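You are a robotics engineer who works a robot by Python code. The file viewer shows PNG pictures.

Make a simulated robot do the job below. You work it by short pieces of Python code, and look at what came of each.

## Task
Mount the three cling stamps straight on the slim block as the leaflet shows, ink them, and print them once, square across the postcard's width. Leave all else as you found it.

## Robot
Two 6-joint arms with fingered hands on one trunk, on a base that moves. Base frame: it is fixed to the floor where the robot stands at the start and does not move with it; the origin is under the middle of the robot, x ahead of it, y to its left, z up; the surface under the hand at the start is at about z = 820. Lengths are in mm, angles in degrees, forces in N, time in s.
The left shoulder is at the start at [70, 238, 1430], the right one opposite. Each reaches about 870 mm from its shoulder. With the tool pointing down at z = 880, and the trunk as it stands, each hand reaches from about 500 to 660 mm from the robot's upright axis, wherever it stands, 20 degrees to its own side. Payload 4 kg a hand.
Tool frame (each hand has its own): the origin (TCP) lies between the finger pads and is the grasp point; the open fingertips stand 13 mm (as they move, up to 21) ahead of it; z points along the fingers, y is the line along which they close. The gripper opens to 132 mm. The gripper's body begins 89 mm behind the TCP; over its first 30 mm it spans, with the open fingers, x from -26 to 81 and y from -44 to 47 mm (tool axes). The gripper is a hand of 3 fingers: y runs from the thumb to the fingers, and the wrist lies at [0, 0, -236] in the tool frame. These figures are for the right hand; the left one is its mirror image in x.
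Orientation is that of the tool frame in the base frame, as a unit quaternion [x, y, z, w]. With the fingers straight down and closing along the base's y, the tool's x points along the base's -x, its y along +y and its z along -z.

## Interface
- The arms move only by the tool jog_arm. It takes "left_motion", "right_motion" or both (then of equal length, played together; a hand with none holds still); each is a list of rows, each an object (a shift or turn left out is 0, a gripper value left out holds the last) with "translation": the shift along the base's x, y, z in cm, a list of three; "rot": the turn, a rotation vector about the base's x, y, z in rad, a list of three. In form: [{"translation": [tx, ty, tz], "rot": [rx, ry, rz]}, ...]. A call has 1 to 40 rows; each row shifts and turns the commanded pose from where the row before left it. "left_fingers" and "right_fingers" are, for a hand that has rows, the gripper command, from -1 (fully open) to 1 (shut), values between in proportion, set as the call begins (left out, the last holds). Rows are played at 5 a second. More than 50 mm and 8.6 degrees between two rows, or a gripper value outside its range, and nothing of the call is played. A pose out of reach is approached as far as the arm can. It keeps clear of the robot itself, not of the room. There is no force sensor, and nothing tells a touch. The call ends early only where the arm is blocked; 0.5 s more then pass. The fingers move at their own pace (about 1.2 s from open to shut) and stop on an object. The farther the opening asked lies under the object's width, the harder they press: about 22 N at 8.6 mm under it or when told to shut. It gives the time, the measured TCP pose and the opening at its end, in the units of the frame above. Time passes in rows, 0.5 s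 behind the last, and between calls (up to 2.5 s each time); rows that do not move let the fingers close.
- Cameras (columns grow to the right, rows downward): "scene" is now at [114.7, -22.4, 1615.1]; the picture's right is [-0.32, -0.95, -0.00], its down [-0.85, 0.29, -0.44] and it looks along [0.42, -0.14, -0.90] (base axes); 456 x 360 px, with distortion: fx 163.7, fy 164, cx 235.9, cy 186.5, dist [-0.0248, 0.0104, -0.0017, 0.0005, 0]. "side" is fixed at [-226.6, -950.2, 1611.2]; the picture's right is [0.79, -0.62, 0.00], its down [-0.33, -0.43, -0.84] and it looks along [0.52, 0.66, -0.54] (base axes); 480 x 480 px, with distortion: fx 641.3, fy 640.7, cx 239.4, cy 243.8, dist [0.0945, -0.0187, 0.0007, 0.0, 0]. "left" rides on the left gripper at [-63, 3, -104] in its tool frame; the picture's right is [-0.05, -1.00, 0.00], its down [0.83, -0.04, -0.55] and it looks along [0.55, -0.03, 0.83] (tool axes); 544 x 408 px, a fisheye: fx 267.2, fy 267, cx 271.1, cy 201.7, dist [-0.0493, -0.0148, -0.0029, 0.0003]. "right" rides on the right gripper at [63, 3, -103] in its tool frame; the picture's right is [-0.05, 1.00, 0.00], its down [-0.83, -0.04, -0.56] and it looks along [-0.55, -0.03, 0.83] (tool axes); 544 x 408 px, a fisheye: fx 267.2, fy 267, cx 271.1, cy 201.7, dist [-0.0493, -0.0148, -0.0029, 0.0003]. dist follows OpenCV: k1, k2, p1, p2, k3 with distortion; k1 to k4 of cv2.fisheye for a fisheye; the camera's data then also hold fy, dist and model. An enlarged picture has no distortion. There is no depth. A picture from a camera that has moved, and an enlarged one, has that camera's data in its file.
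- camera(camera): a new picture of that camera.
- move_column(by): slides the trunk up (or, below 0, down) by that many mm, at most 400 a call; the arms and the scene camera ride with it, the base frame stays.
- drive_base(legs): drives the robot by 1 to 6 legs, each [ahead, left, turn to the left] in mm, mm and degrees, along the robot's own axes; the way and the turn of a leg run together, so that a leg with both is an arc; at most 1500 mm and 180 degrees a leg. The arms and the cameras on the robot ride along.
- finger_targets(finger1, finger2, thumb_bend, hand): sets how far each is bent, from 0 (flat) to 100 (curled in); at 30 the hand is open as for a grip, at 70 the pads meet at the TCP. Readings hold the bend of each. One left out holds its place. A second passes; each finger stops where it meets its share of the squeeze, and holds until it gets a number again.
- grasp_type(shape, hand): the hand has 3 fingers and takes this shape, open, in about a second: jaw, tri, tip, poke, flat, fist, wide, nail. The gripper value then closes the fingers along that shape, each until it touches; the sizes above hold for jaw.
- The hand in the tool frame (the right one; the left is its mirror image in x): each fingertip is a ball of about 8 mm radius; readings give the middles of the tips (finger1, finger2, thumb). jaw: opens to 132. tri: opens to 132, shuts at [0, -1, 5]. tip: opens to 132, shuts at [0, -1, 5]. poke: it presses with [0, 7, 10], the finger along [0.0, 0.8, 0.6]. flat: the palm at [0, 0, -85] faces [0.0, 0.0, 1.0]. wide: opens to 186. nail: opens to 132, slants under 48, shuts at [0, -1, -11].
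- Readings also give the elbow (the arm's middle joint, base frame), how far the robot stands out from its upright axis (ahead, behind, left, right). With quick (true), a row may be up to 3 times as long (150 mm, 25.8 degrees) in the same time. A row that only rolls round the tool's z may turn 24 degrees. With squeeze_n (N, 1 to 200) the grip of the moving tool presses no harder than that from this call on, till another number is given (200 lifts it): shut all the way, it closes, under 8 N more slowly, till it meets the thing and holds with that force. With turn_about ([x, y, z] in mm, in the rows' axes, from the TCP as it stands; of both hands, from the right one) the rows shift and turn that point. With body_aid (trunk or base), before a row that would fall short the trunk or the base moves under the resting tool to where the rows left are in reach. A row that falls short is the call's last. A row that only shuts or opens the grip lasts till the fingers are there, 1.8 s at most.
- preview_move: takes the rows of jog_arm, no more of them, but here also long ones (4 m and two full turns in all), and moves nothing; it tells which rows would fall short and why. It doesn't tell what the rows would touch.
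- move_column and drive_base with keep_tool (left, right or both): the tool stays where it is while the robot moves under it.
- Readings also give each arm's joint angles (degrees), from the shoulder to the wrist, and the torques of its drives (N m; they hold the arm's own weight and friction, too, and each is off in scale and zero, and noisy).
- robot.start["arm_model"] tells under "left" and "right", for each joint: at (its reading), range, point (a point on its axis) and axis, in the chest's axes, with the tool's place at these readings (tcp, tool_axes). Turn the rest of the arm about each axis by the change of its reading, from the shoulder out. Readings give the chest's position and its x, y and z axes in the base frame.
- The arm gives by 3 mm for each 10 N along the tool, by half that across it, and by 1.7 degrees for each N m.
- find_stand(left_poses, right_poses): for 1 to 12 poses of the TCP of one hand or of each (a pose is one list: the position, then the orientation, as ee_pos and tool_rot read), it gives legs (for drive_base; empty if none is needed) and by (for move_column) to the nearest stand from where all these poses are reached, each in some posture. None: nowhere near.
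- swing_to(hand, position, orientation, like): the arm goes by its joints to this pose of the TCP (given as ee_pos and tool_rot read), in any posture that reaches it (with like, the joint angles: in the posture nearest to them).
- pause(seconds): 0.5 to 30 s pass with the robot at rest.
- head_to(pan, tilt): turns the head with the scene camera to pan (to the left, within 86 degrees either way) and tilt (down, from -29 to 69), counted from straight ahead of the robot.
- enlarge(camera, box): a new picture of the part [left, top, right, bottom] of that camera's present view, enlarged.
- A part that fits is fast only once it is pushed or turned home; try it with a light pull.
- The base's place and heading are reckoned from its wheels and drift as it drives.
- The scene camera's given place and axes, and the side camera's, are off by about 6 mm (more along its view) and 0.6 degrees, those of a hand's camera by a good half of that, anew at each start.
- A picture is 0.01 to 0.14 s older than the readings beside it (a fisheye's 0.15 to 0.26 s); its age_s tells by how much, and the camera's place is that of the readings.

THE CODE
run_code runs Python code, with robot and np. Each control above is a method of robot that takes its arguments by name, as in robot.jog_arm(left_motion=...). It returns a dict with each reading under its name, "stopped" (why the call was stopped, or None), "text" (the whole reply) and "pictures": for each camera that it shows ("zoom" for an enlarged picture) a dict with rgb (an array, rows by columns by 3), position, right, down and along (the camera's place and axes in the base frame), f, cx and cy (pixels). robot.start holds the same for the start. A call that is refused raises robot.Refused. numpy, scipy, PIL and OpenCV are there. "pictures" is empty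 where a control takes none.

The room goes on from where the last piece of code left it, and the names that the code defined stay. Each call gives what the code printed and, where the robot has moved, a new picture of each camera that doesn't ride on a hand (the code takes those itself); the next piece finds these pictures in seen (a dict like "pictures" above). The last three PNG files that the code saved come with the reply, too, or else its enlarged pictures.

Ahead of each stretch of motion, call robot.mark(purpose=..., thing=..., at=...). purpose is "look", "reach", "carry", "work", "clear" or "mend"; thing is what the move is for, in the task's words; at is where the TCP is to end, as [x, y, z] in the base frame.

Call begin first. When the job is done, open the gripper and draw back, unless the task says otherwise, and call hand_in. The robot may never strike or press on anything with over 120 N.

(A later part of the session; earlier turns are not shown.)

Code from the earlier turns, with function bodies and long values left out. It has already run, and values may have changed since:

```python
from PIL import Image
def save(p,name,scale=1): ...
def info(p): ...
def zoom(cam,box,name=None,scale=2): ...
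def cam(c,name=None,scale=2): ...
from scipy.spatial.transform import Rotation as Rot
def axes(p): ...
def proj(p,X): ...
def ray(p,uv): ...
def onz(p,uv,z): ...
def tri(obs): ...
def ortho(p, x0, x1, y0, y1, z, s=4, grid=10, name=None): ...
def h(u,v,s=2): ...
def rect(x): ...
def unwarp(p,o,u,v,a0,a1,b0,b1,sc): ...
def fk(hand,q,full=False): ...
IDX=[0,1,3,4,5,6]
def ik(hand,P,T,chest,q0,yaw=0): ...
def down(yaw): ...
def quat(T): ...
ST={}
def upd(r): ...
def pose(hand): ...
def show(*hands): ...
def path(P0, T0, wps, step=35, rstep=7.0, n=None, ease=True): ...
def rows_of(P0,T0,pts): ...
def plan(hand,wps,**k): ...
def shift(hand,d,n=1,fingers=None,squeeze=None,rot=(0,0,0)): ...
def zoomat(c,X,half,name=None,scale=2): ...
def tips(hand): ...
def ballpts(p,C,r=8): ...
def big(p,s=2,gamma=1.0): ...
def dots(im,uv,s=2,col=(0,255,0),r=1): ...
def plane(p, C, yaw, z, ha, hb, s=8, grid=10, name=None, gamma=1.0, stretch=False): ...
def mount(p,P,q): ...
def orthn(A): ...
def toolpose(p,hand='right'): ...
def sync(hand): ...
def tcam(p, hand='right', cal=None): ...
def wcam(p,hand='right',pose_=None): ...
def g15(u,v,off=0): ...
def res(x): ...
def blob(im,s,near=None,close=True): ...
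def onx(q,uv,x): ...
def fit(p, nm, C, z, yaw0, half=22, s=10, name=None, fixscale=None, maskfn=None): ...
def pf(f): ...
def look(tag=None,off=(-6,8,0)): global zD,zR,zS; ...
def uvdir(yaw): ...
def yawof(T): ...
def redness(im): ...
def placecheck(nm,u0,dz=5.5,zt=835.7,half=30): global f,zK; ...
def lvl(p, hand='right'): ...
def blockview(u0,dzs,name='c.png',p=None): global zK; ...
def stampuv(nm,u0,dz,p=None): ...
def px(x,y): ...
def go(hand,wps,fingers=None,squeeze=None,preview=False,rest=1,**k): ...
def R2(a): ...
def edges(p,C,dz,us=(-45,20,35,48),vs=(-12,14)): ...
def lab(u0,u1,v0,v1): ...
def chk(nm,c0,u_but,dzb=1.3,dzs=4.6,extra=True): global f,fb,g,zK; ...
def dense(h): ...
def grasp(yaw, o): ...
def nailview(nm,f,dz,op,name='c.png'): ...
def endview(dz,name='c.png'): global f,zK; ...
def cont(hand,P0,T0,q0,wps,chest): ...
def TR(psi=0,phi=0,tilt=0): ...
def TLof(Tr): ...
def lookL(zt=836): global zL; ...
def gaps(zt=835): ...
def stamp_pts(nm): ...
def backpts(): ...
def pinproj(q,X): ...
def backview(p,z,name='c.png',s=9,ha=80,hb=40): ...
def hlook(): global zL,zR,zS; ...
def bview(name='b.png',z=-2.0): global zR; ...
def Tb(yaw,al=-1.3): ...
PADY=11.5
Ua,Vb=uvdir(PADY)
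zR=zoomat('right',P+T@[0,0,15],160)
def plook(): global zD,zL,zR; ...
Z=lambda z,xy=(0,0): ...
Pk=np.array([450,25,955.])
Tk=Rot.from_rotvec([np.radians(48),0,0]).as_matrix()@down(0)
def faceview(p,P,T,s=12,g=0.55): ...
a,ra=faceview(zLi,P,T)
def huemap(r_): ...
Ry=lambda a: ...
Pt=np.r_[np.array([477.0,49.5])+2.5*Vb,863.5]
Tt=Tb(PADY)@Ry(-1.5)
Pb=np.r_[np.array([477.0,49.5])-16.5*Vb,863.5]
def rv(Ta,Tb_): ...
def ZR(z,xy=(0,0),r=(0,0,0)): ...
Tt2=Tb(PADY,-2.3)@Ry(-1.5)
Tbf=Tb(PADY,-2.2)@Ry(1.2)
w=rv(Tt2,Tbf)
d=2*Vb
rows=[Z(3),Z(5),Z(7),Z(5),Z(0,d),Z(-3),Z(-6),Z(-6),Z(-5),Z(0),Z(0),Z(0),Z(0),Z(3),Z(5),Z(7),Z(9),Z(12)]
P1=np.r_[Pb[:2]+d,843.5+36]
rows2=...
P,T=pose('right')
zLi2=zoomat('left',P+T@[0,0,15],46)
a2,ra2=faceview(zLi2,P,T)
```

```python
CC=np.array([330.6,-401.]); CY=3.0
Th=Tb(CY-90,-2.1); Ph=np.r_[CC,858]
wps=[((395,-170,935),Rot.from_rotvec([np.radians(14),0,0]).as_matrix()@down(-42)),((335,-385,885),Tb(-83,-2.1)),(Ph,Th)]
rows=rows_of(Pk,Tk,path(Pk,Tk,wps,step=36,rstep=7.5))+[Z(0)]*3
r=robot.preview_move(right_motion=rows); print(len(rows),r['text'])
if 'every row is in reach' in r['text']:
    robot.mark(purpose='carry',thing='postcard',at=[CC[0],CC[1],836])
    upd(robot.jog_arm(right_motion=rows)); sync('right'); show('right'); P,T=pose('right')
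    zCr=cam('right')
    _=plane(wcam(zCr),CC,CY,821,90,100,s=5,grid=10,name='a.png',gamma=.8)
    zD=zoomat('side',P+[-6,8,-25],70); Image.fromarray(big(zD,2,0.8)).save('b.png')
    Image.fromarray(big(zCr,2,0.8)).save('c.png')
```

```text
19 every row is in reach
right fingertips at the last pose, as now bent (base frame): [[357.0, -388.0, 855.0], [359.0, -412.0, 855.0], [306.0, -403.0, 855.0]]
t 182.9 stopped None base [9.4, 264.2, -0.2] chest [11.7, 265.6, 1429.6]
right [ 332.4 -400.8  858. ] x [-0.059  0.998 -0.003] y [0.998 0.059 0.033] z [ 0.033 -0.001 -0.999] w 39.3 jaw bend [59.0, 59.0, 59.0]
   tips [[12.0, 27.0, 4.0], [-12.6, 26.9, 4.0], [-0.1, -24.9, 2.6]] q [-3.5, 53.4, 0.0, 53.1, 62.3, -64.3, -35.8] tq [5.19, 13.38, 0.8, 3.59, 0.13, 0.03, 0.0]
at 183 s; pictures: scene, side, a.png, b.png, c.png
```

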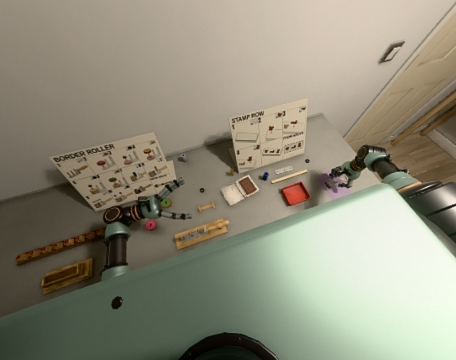

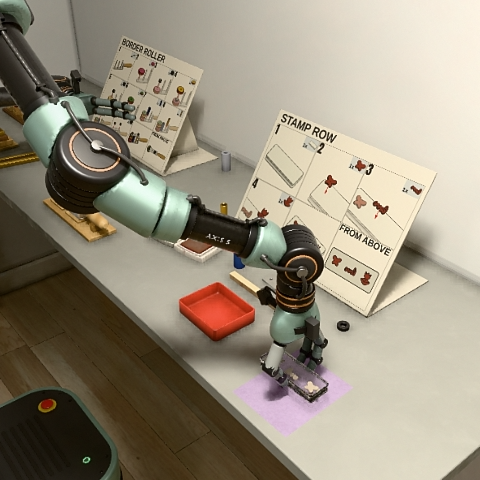

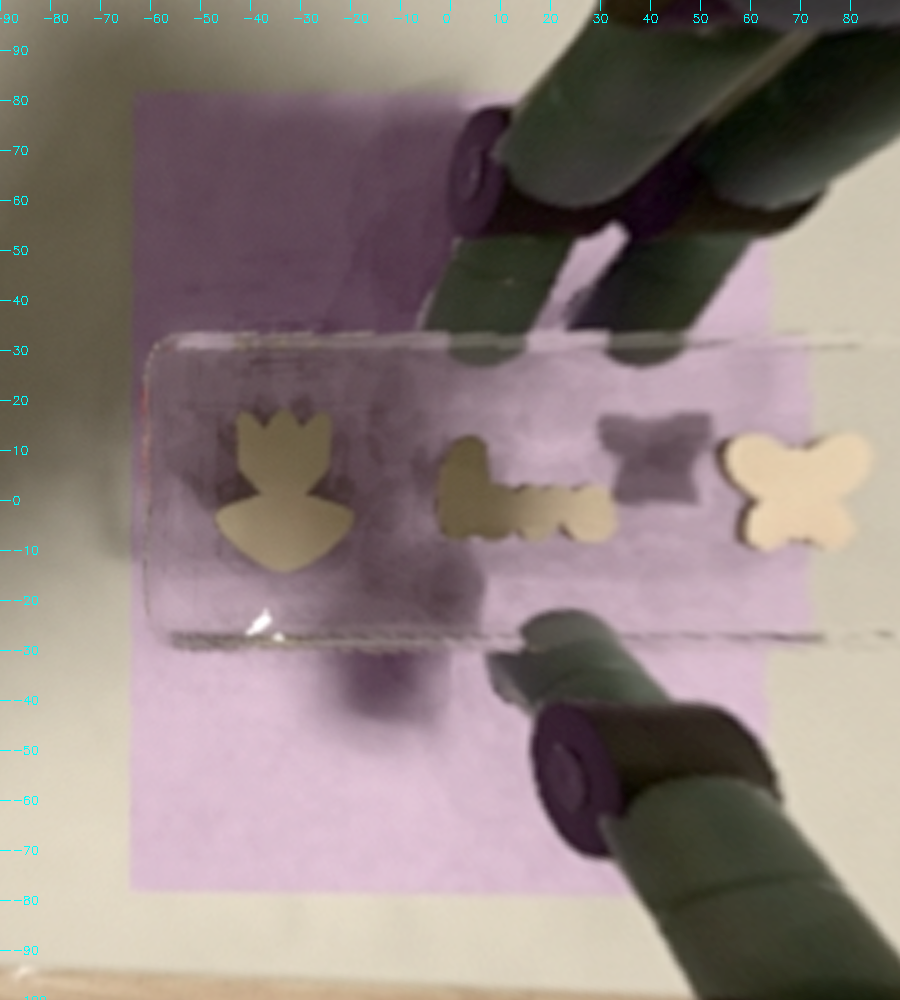

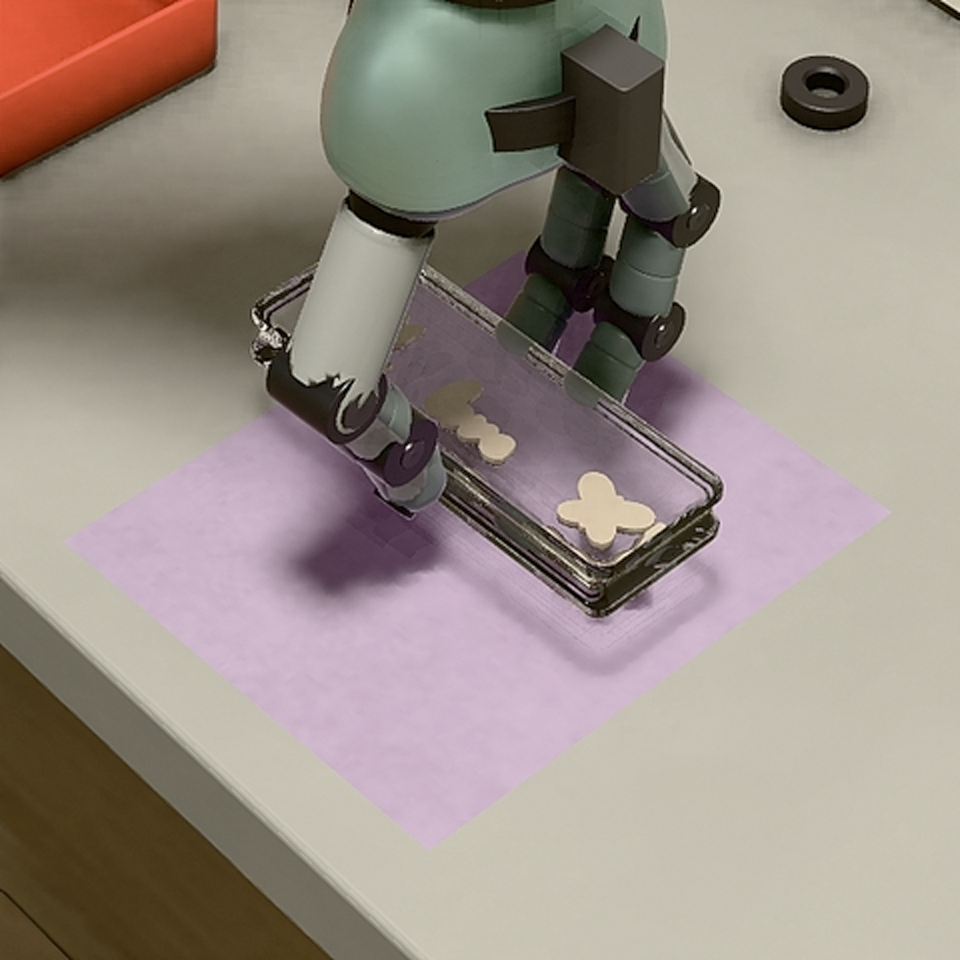

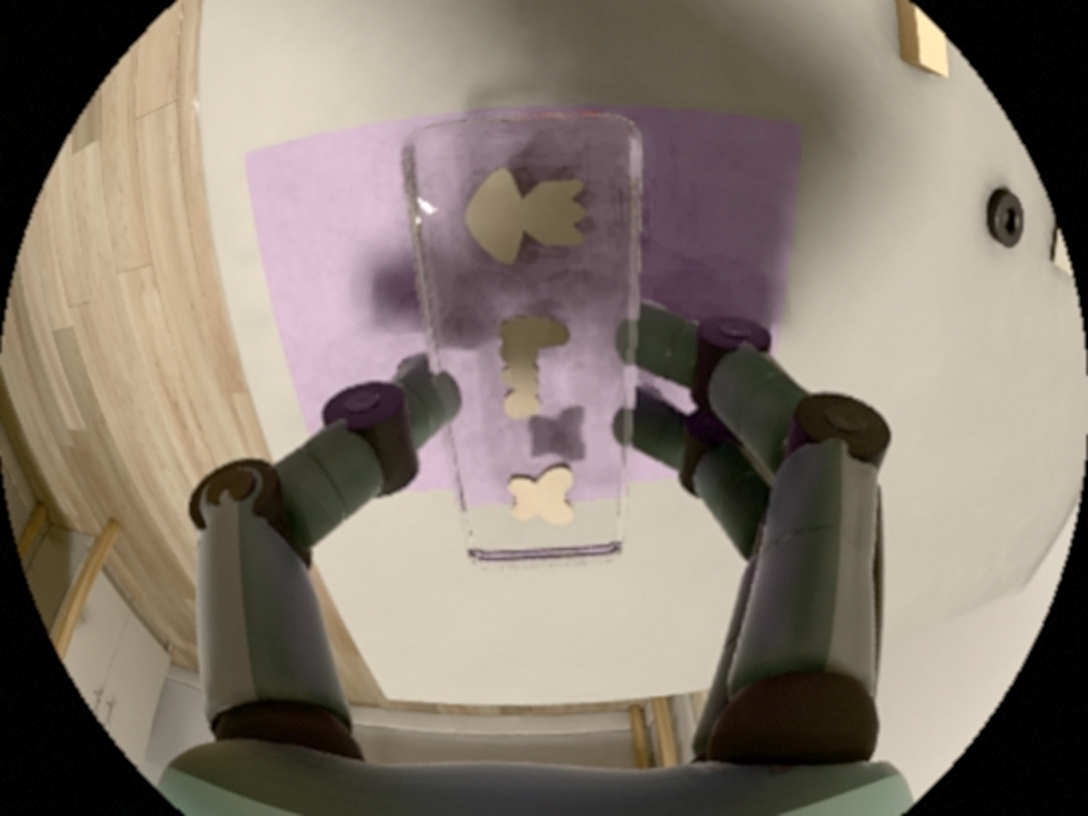

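```python
w=np.array([0,0,np.radians(-0.7)])
upd(robot.jog_arm(right_motion=[ZR(-7,(-0.5,0),w*.6),ZR(-6,(-0.3,0),w*.4),Z(-3),Z(0),Z(0)]))
def force(tq0):
    q=np.array(ST['right_joint angles']); P0_,T0_=fk('right',q); J=[]
    for i in IDX:
        dq=q.copy(); dq[i]+=0.01; J.append((fk('right',dq)[0]-P0_)/np.radians(0.01)/1000)
    J=np.array(J); dt=(np.array(ST['right_joint torques'])-tq0)[IDX]
    F=np.linalg.lstsq(J,-dt,rcond=None)[0]; return F.round(1),(-dt/J[:,2]).round(1)[:3]
def clook():
    global zCr,zD
    sync('right'); show('right'); P,T=pose('right')
    zCr=cam('right')
    plane(wcam(zCr),CC,2.7,821,90,100,s=5,grid=10,name='a.png',gamma=.8)
    zD=zoomat('side',P+[-6,8,-10],48); Image.fromarray(big(zD,2,0.8)).save('b.png')
    bview('c.png')
clook(); tq0=np.array(ST['right_joint torques'])
```

```text
t 184.0 stopped None base [9.4, 264.2, -0.2] chest [11.8, 265.5, 1429.6]
right [ 328.6 -401.3  843.1] x [-0.041  0.999  0.002] y [0.999 0.041 0.03 ] z [ 0.03   0.003 -1.   ] w 39.3 jaw bend [59.0, 59.0, 59.0]
   tips [[12.0, 27.0, 4.0], [-12.6, 26.9, 4.0], [-0.1, -24.9, 2.6]] q [-0.3, 51.0, 0.0, 48.3, 60.3, -63.6, -37.9] tq [5.77, 13.44, 0.85, 3.8, 0.09, 0.04, 0.12]
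at 184 s; pictures: scene, side, a.png, b.png, c.png
```

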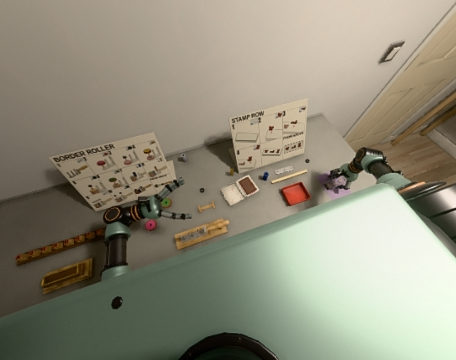

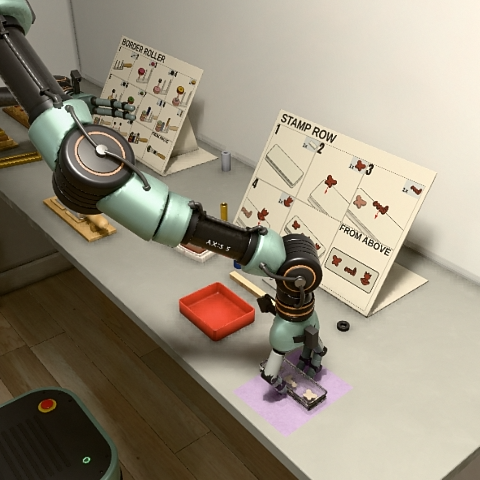

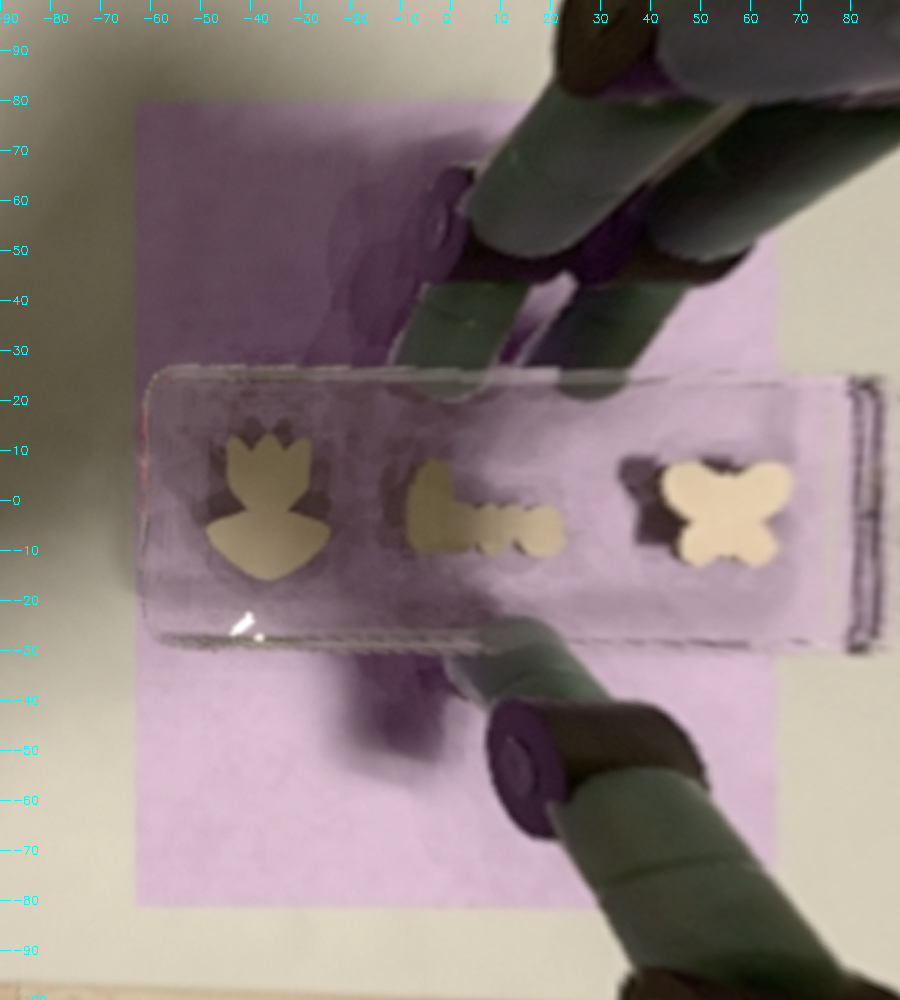

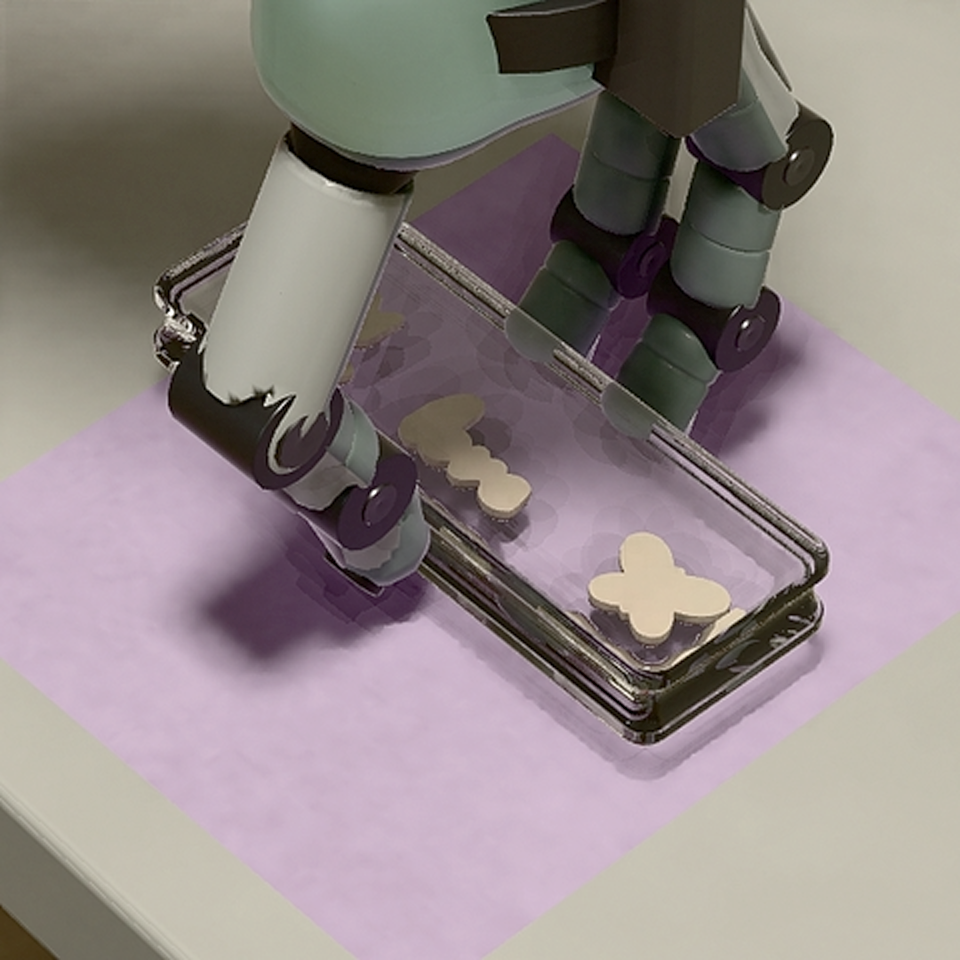

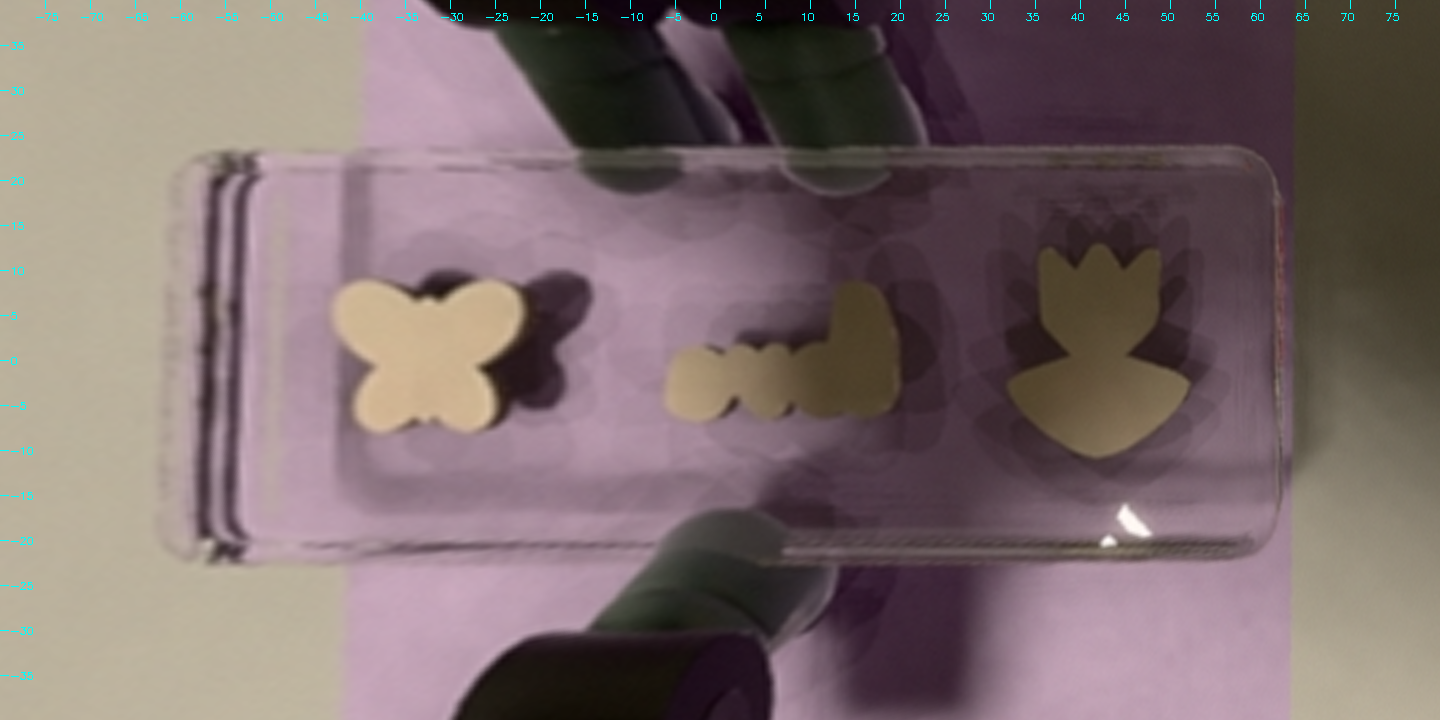

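```python
P,T=pose('right'); w=T[:,0]*np.radians(-0.3)+np.array([0,0,np.radians(0.2)])
robot.mark(purpose='work',thing='postcard',at=[P[0],P[1],835])
upd(robot.jog_arm(right_motion=[ZR(-2,(0,0),w),Z(-2),Z(-2.5),Z(-2.5),Z(-3),Z(-3),Z(-2)]))
clook(); print(force(tq0))
```

```text
t 185.7 stopped None base [9.4, 264.2, -0.2] chest [8.7, 270.1, 1430.5]
right [ 331.2 -402.8  835.6] x [-0.042  0.999 -0.008] y [0.998 0.042 0.04 ] z [ 0.04  -0.006 -0.999] w 39.5 jaw bend [59.0, 59.0, 59.0]
   tips [[12.0, 27.0, 4.0], [-12.6, 26.9, 4.0], [-0.1, -24.9, 2.6]] q [2.6, 49.4, 0.0, 43.9, 58.8, -62.1, -40.6] tq [2.82, 5.91, 0.35, 1.46, 0.18, 0.27, -0.01]
(array([-2.4,  1. , 18.5]), array([11.6, 17.4, 16. ]))
at 186 s; pictures: scene, side, a.png, b.png, c.png
```

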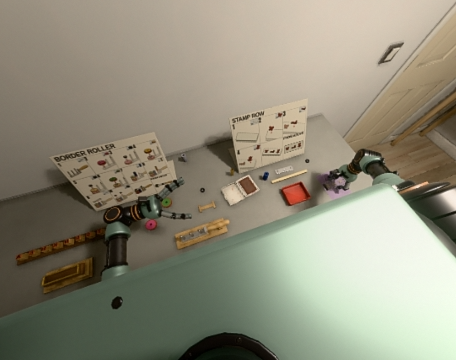

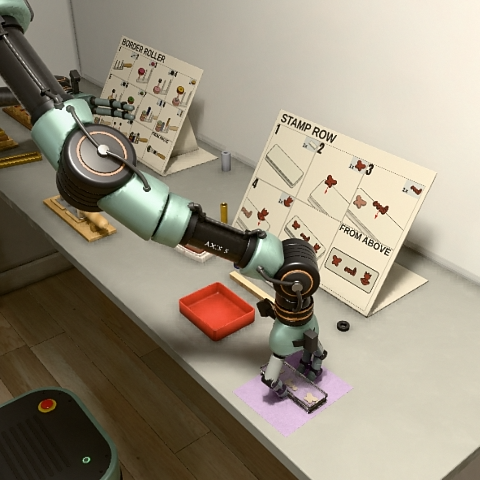

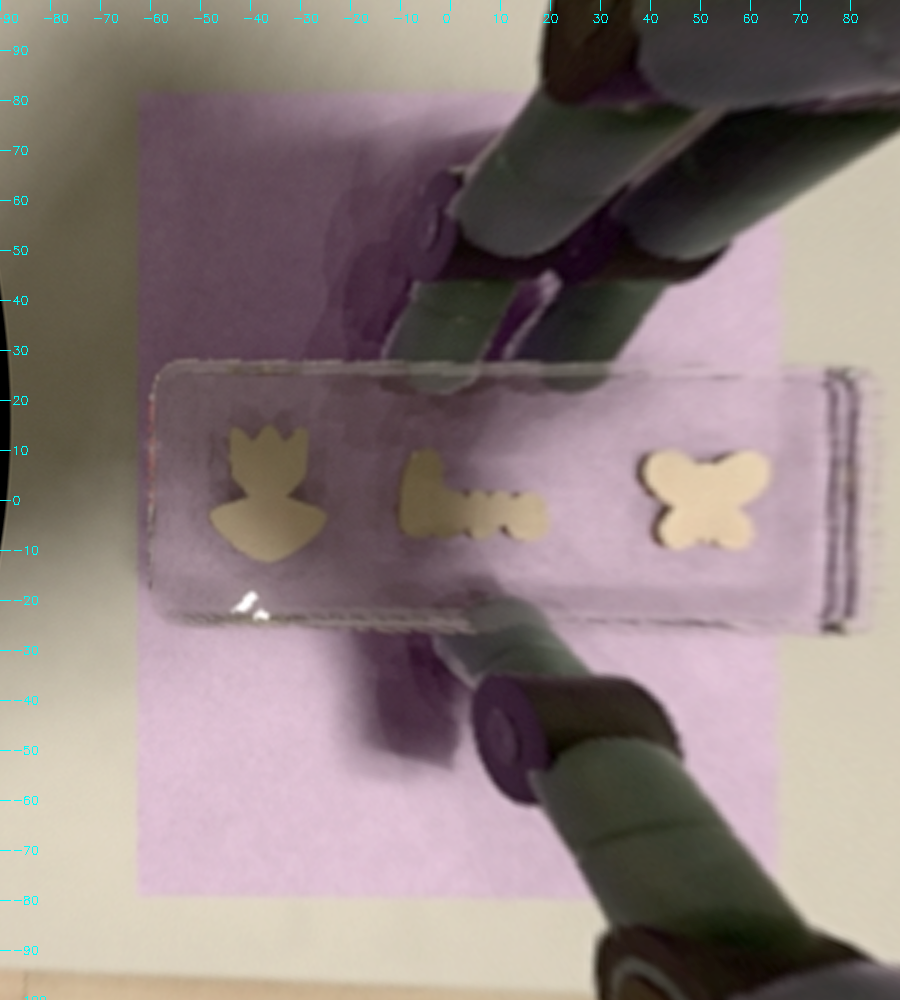

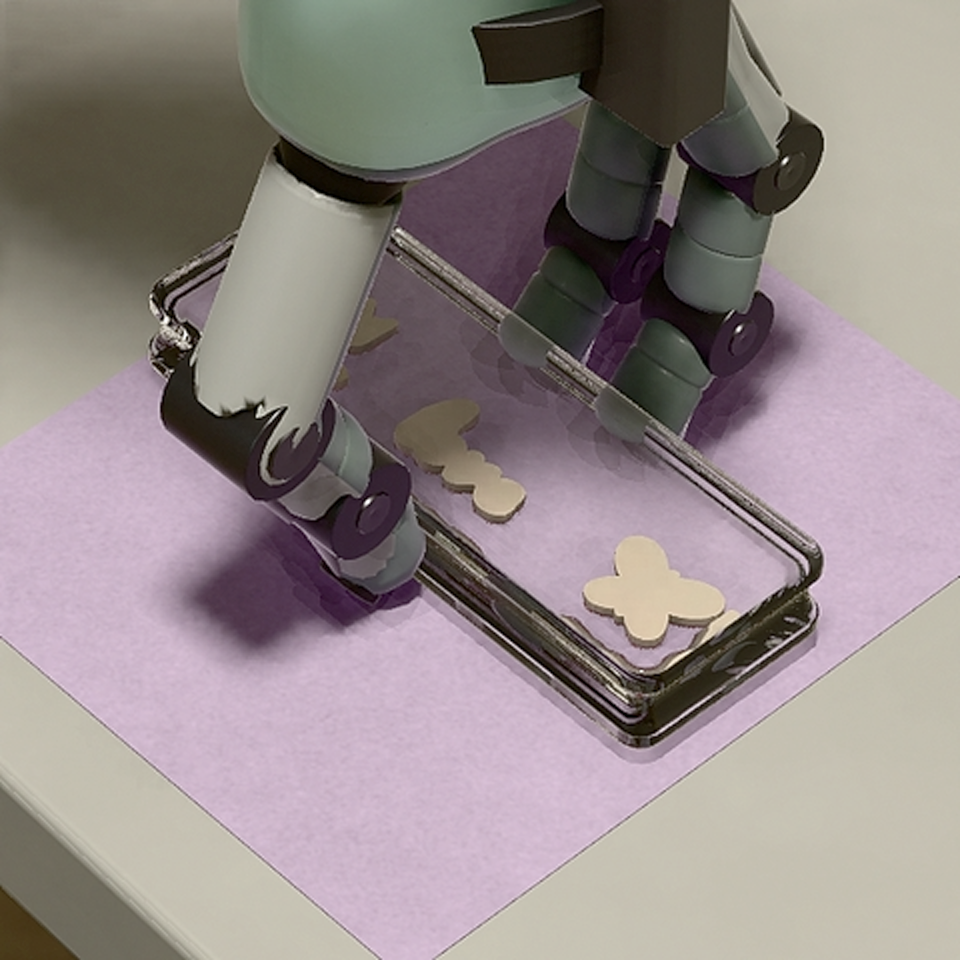

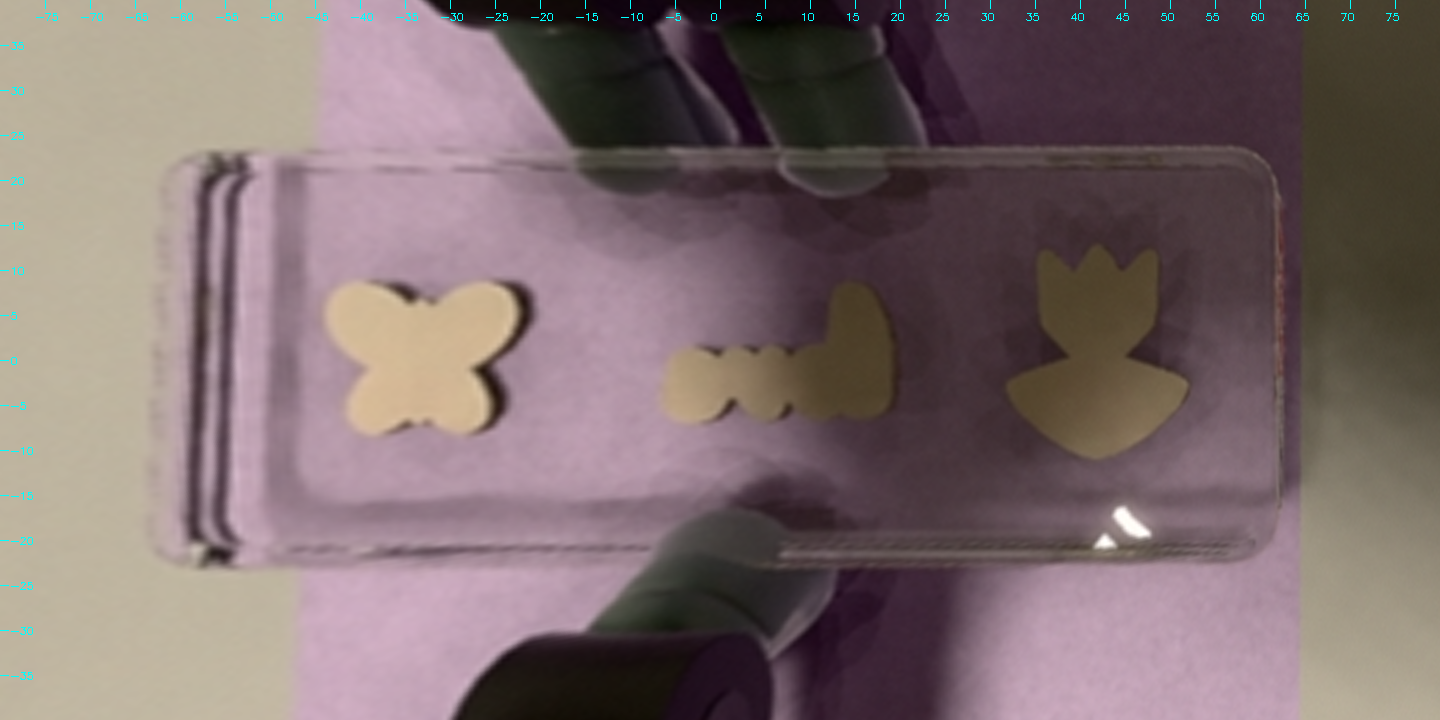

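```python
P,T=pose('right'); w=T[:,0]*np.radians(0.3)
zc1=zR
upd(robot.jog_arm(right_motion=[ZR(-2,(0,0),w/2),ZR(-2,(0,0),w/2),Z(-1.5),Z(0)]))
clook(); print(force(tq0))
zT=zoomat('side',P+T@[0,-30,12]+[-6,8,0],18); Image.fromarray(big(zT,2,0.6)).save('a.png')
```

```text
t 186.5 stopped None base [9.4, 264.2, -0.2] chest [6.6, 272.1, 1429.4]
right [ 331.1 -402.9  833.9] x [-0.045  0.999 -0.01 ] y [0.998 0.046 0.041] z [ 0.041 -0.008 -0.999] w 40.2 jaw bend [59.0, 59.0, 58.0]
   tips [[11.8, 26.3, 3.6], [-11.3, 26.2, 3.9], [-0.1, -24.9, 2.6]] q [3.9, 48.9, 0.0, 42.3, 58.1, -62.0, -41.6] tq [1.18, 3.87, 1.23, 0.52, 0.39, 0.64, 0.04]
(array([-2.7,  2.1, 25. ]), array([17.9, 22.1, 22. ]))
at 187 s; pictures: scene, side, b.png, c.png, a.png
```

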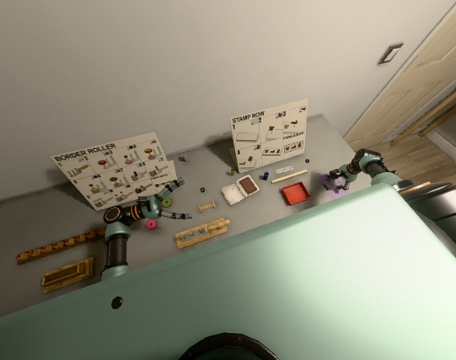

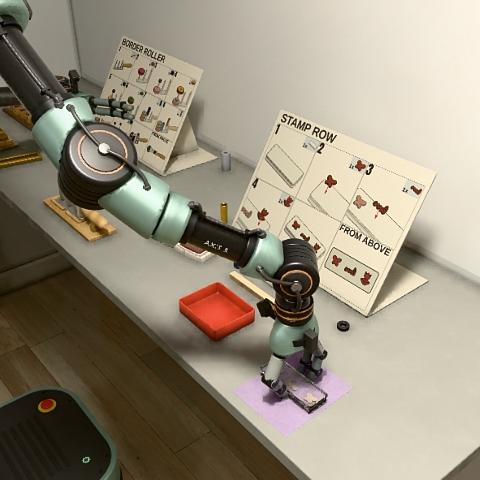

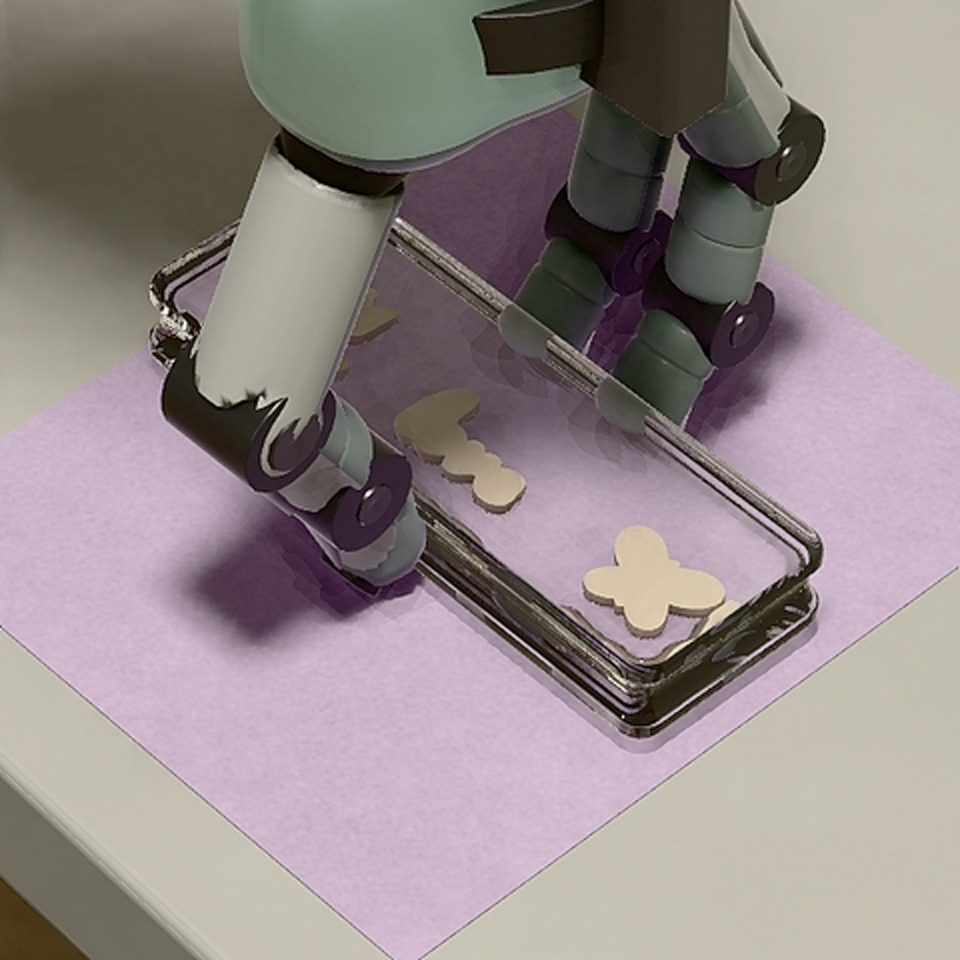

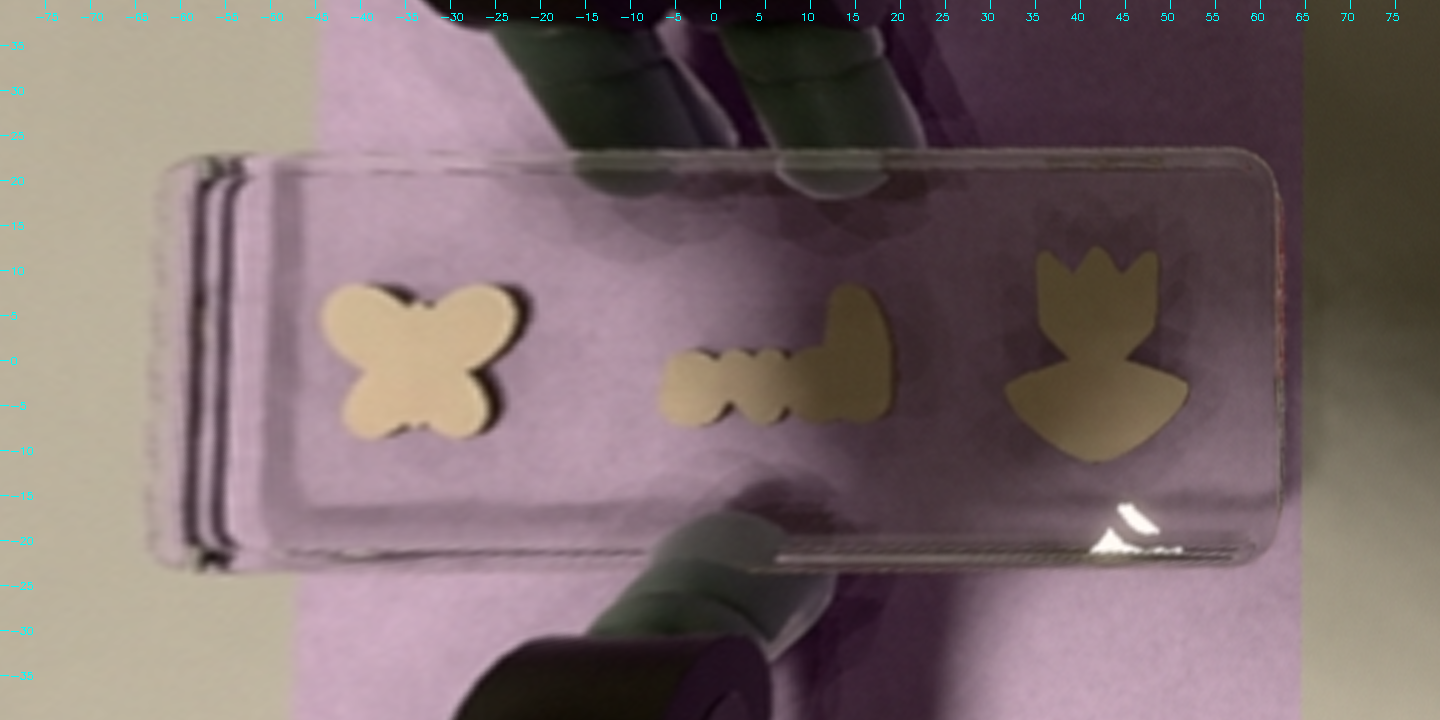

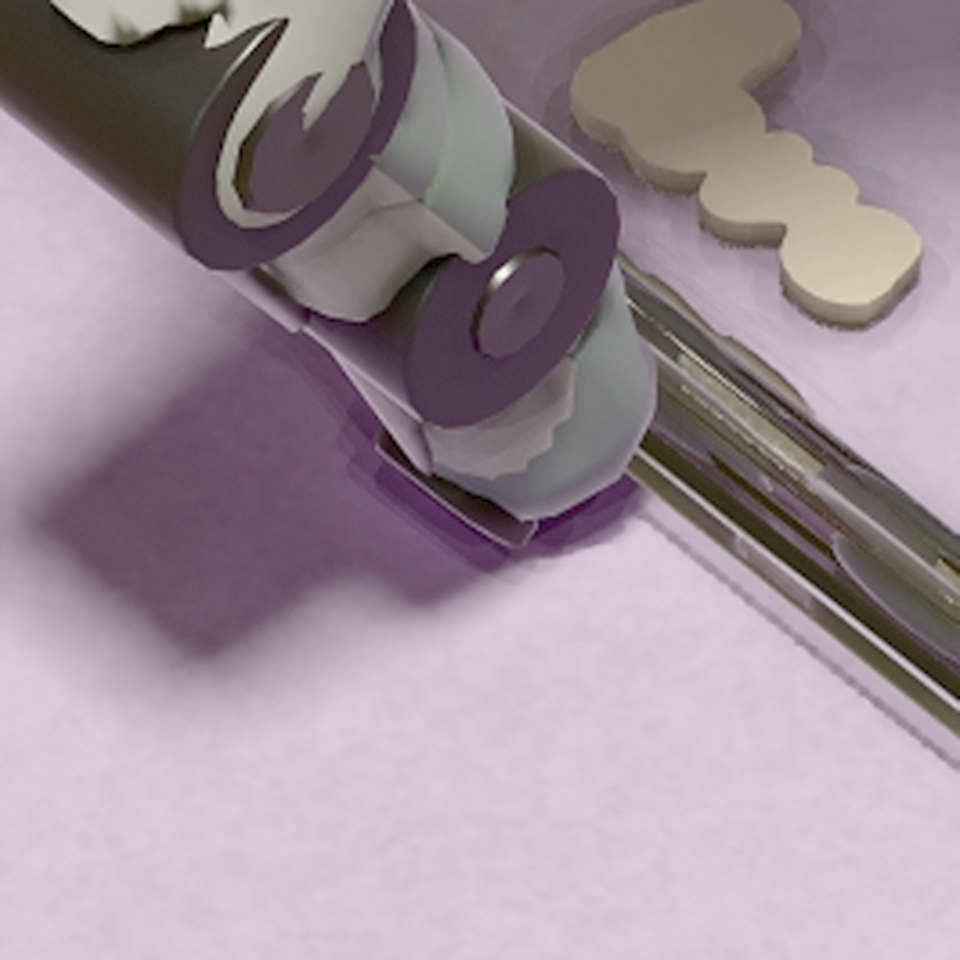

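```python
upd(robot.jog_arm(right_motion=[ZR(-2,(0,0),w/2),ZR(-2,(0,0),w/2),Z(-1.5),Z(0),Z(0)]))
clook(); print(force(tq0))
```

```text
t 187.7 stopped None base [9.4, 264.2, -0.2] chest [6.5, 274.1, 1429.7]
right [ 331.2 -402.4  833.9] x [-0.046  0.999 -0.015] y [0.998 0.047 0.033] z [ 0.033 -0.014 -0.999] w 40.9 jaw bend [59.0, 59.0, 58.0]
   tips [[11.5, 27.1, 3.8], [-11.3, 26.2, 3.9], [0.0, -26.0, 1.0]] q [5.3, 48.4, 0.0, 40.7, 57.0, -62.1, -42.4] tq [-0.73, -0.37, 0.52, -1.95, 0.08, 0.83, 0.01]
(array([-4. ,  4.5, 37.7]), array([25.3, 31.8, 38.1]))
at 188 s; pictures: scene, side, a.png, b.png, c.png
```

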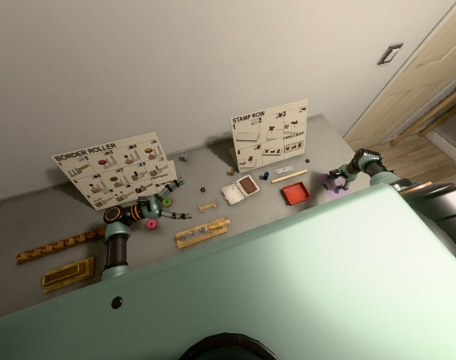

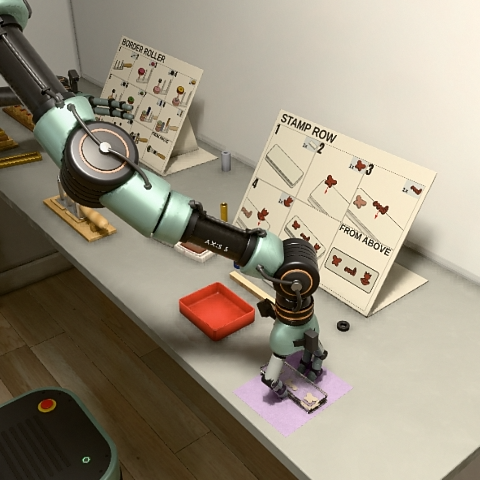

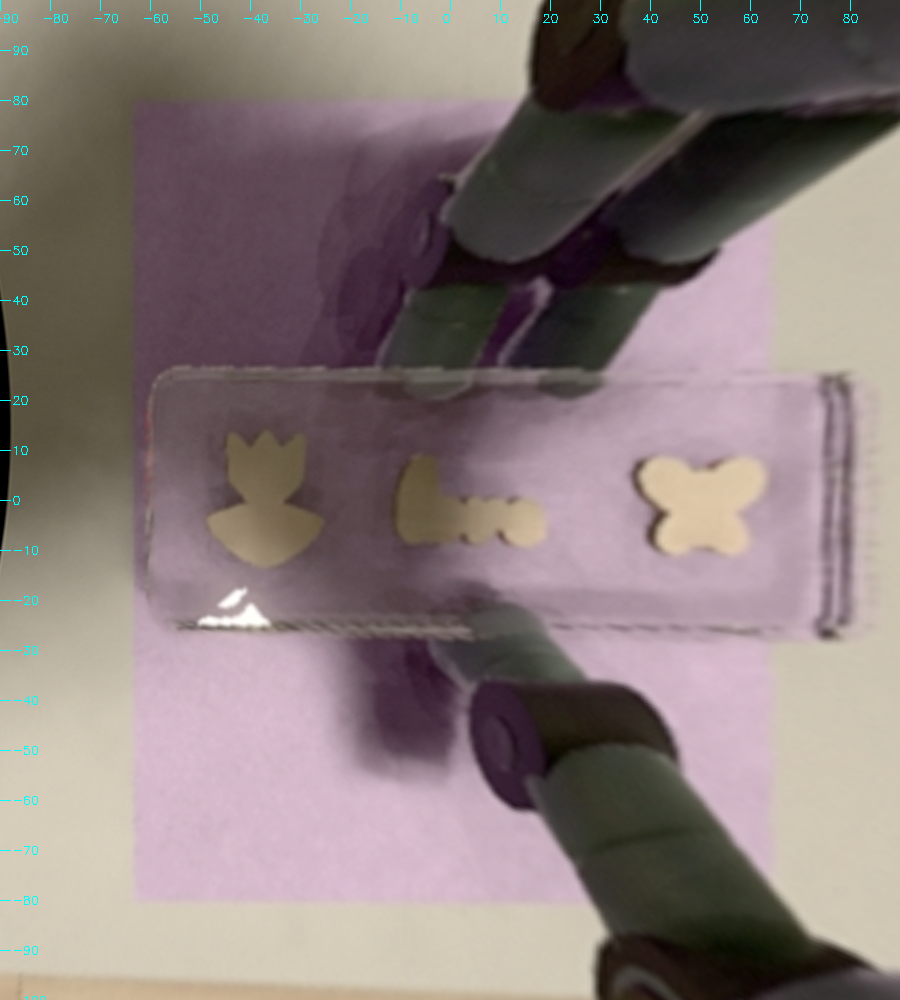

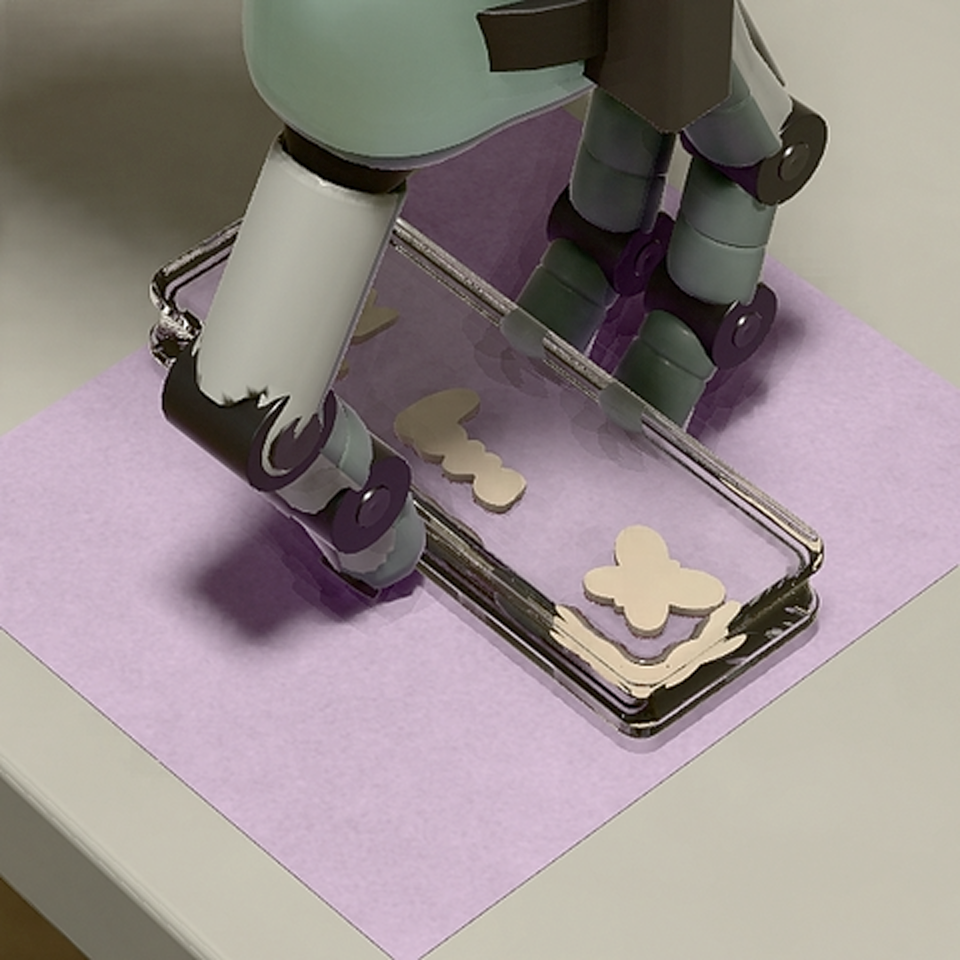

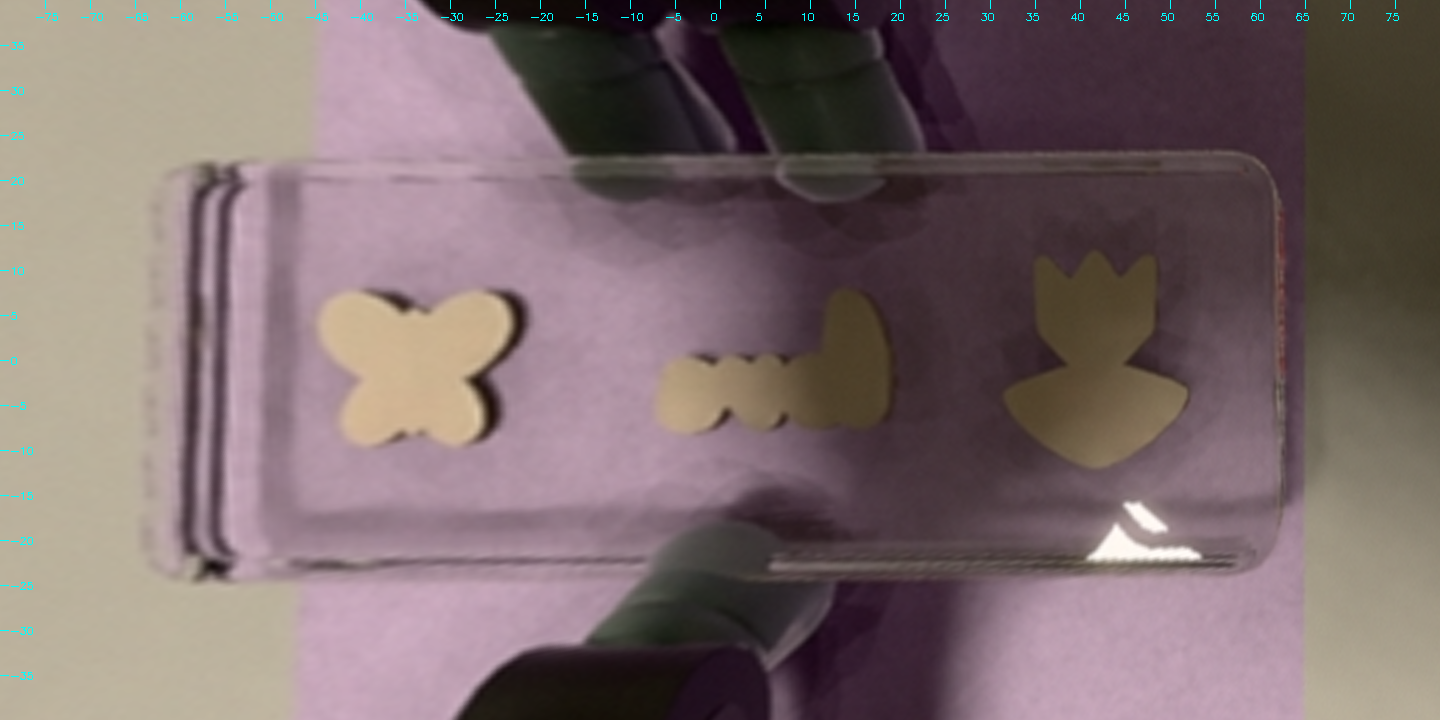

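```python
P,T=pose('right'); robot.mark(purpose='clear',thing='postcard',at=[P[0],P[1],900])
rows=[ZR(3,(0,0),-w/2),ZR(4,(0,0),-w),ZR(4,(0,0),-w/2),Z(4),Z(5),Z(6),Z(9),Z(14),Z(20),Z(16)]
upd(robot.jog_arm(right_motion=rows)); sync('right'); show('right')
zD=zoomat('side',[CC[0]-6,CC[1]+8,821],60); Image.fromarray(big(zD,2,0.8)).save('b.png')
_=plane(zD,CC+[-6,8],2.9,821,75,90,s=6,grid=10,name='a.png',gamma=.8)
```

```text
t 190.2 stopped None base [9.4, 264.2, -0.2] chest [12.0, 265.6, 1429.2]
right [ 331.3 -401.1  901.9] x [-0.044  0.999  0.001] y [0.998 0.044 0.04 ] z [ 0.04   0.003 -0.999] w 38.0 jaw bend [58.0, 59.0, 59.0]
   tips [[11.6, 27.3, 5.0], [-12.5, 26.7, 5.0], [-0.1, -26.0, 2.8]] q [-11.8, 61.2, 0.0, 63.0, 70.4, -64.6, -28.9] tq [5.26, 14.09, 0.76, 2.29, 0.16, 0.03, 0.08]
at 190 s; pictures: scene, side, b.png, a.png
```

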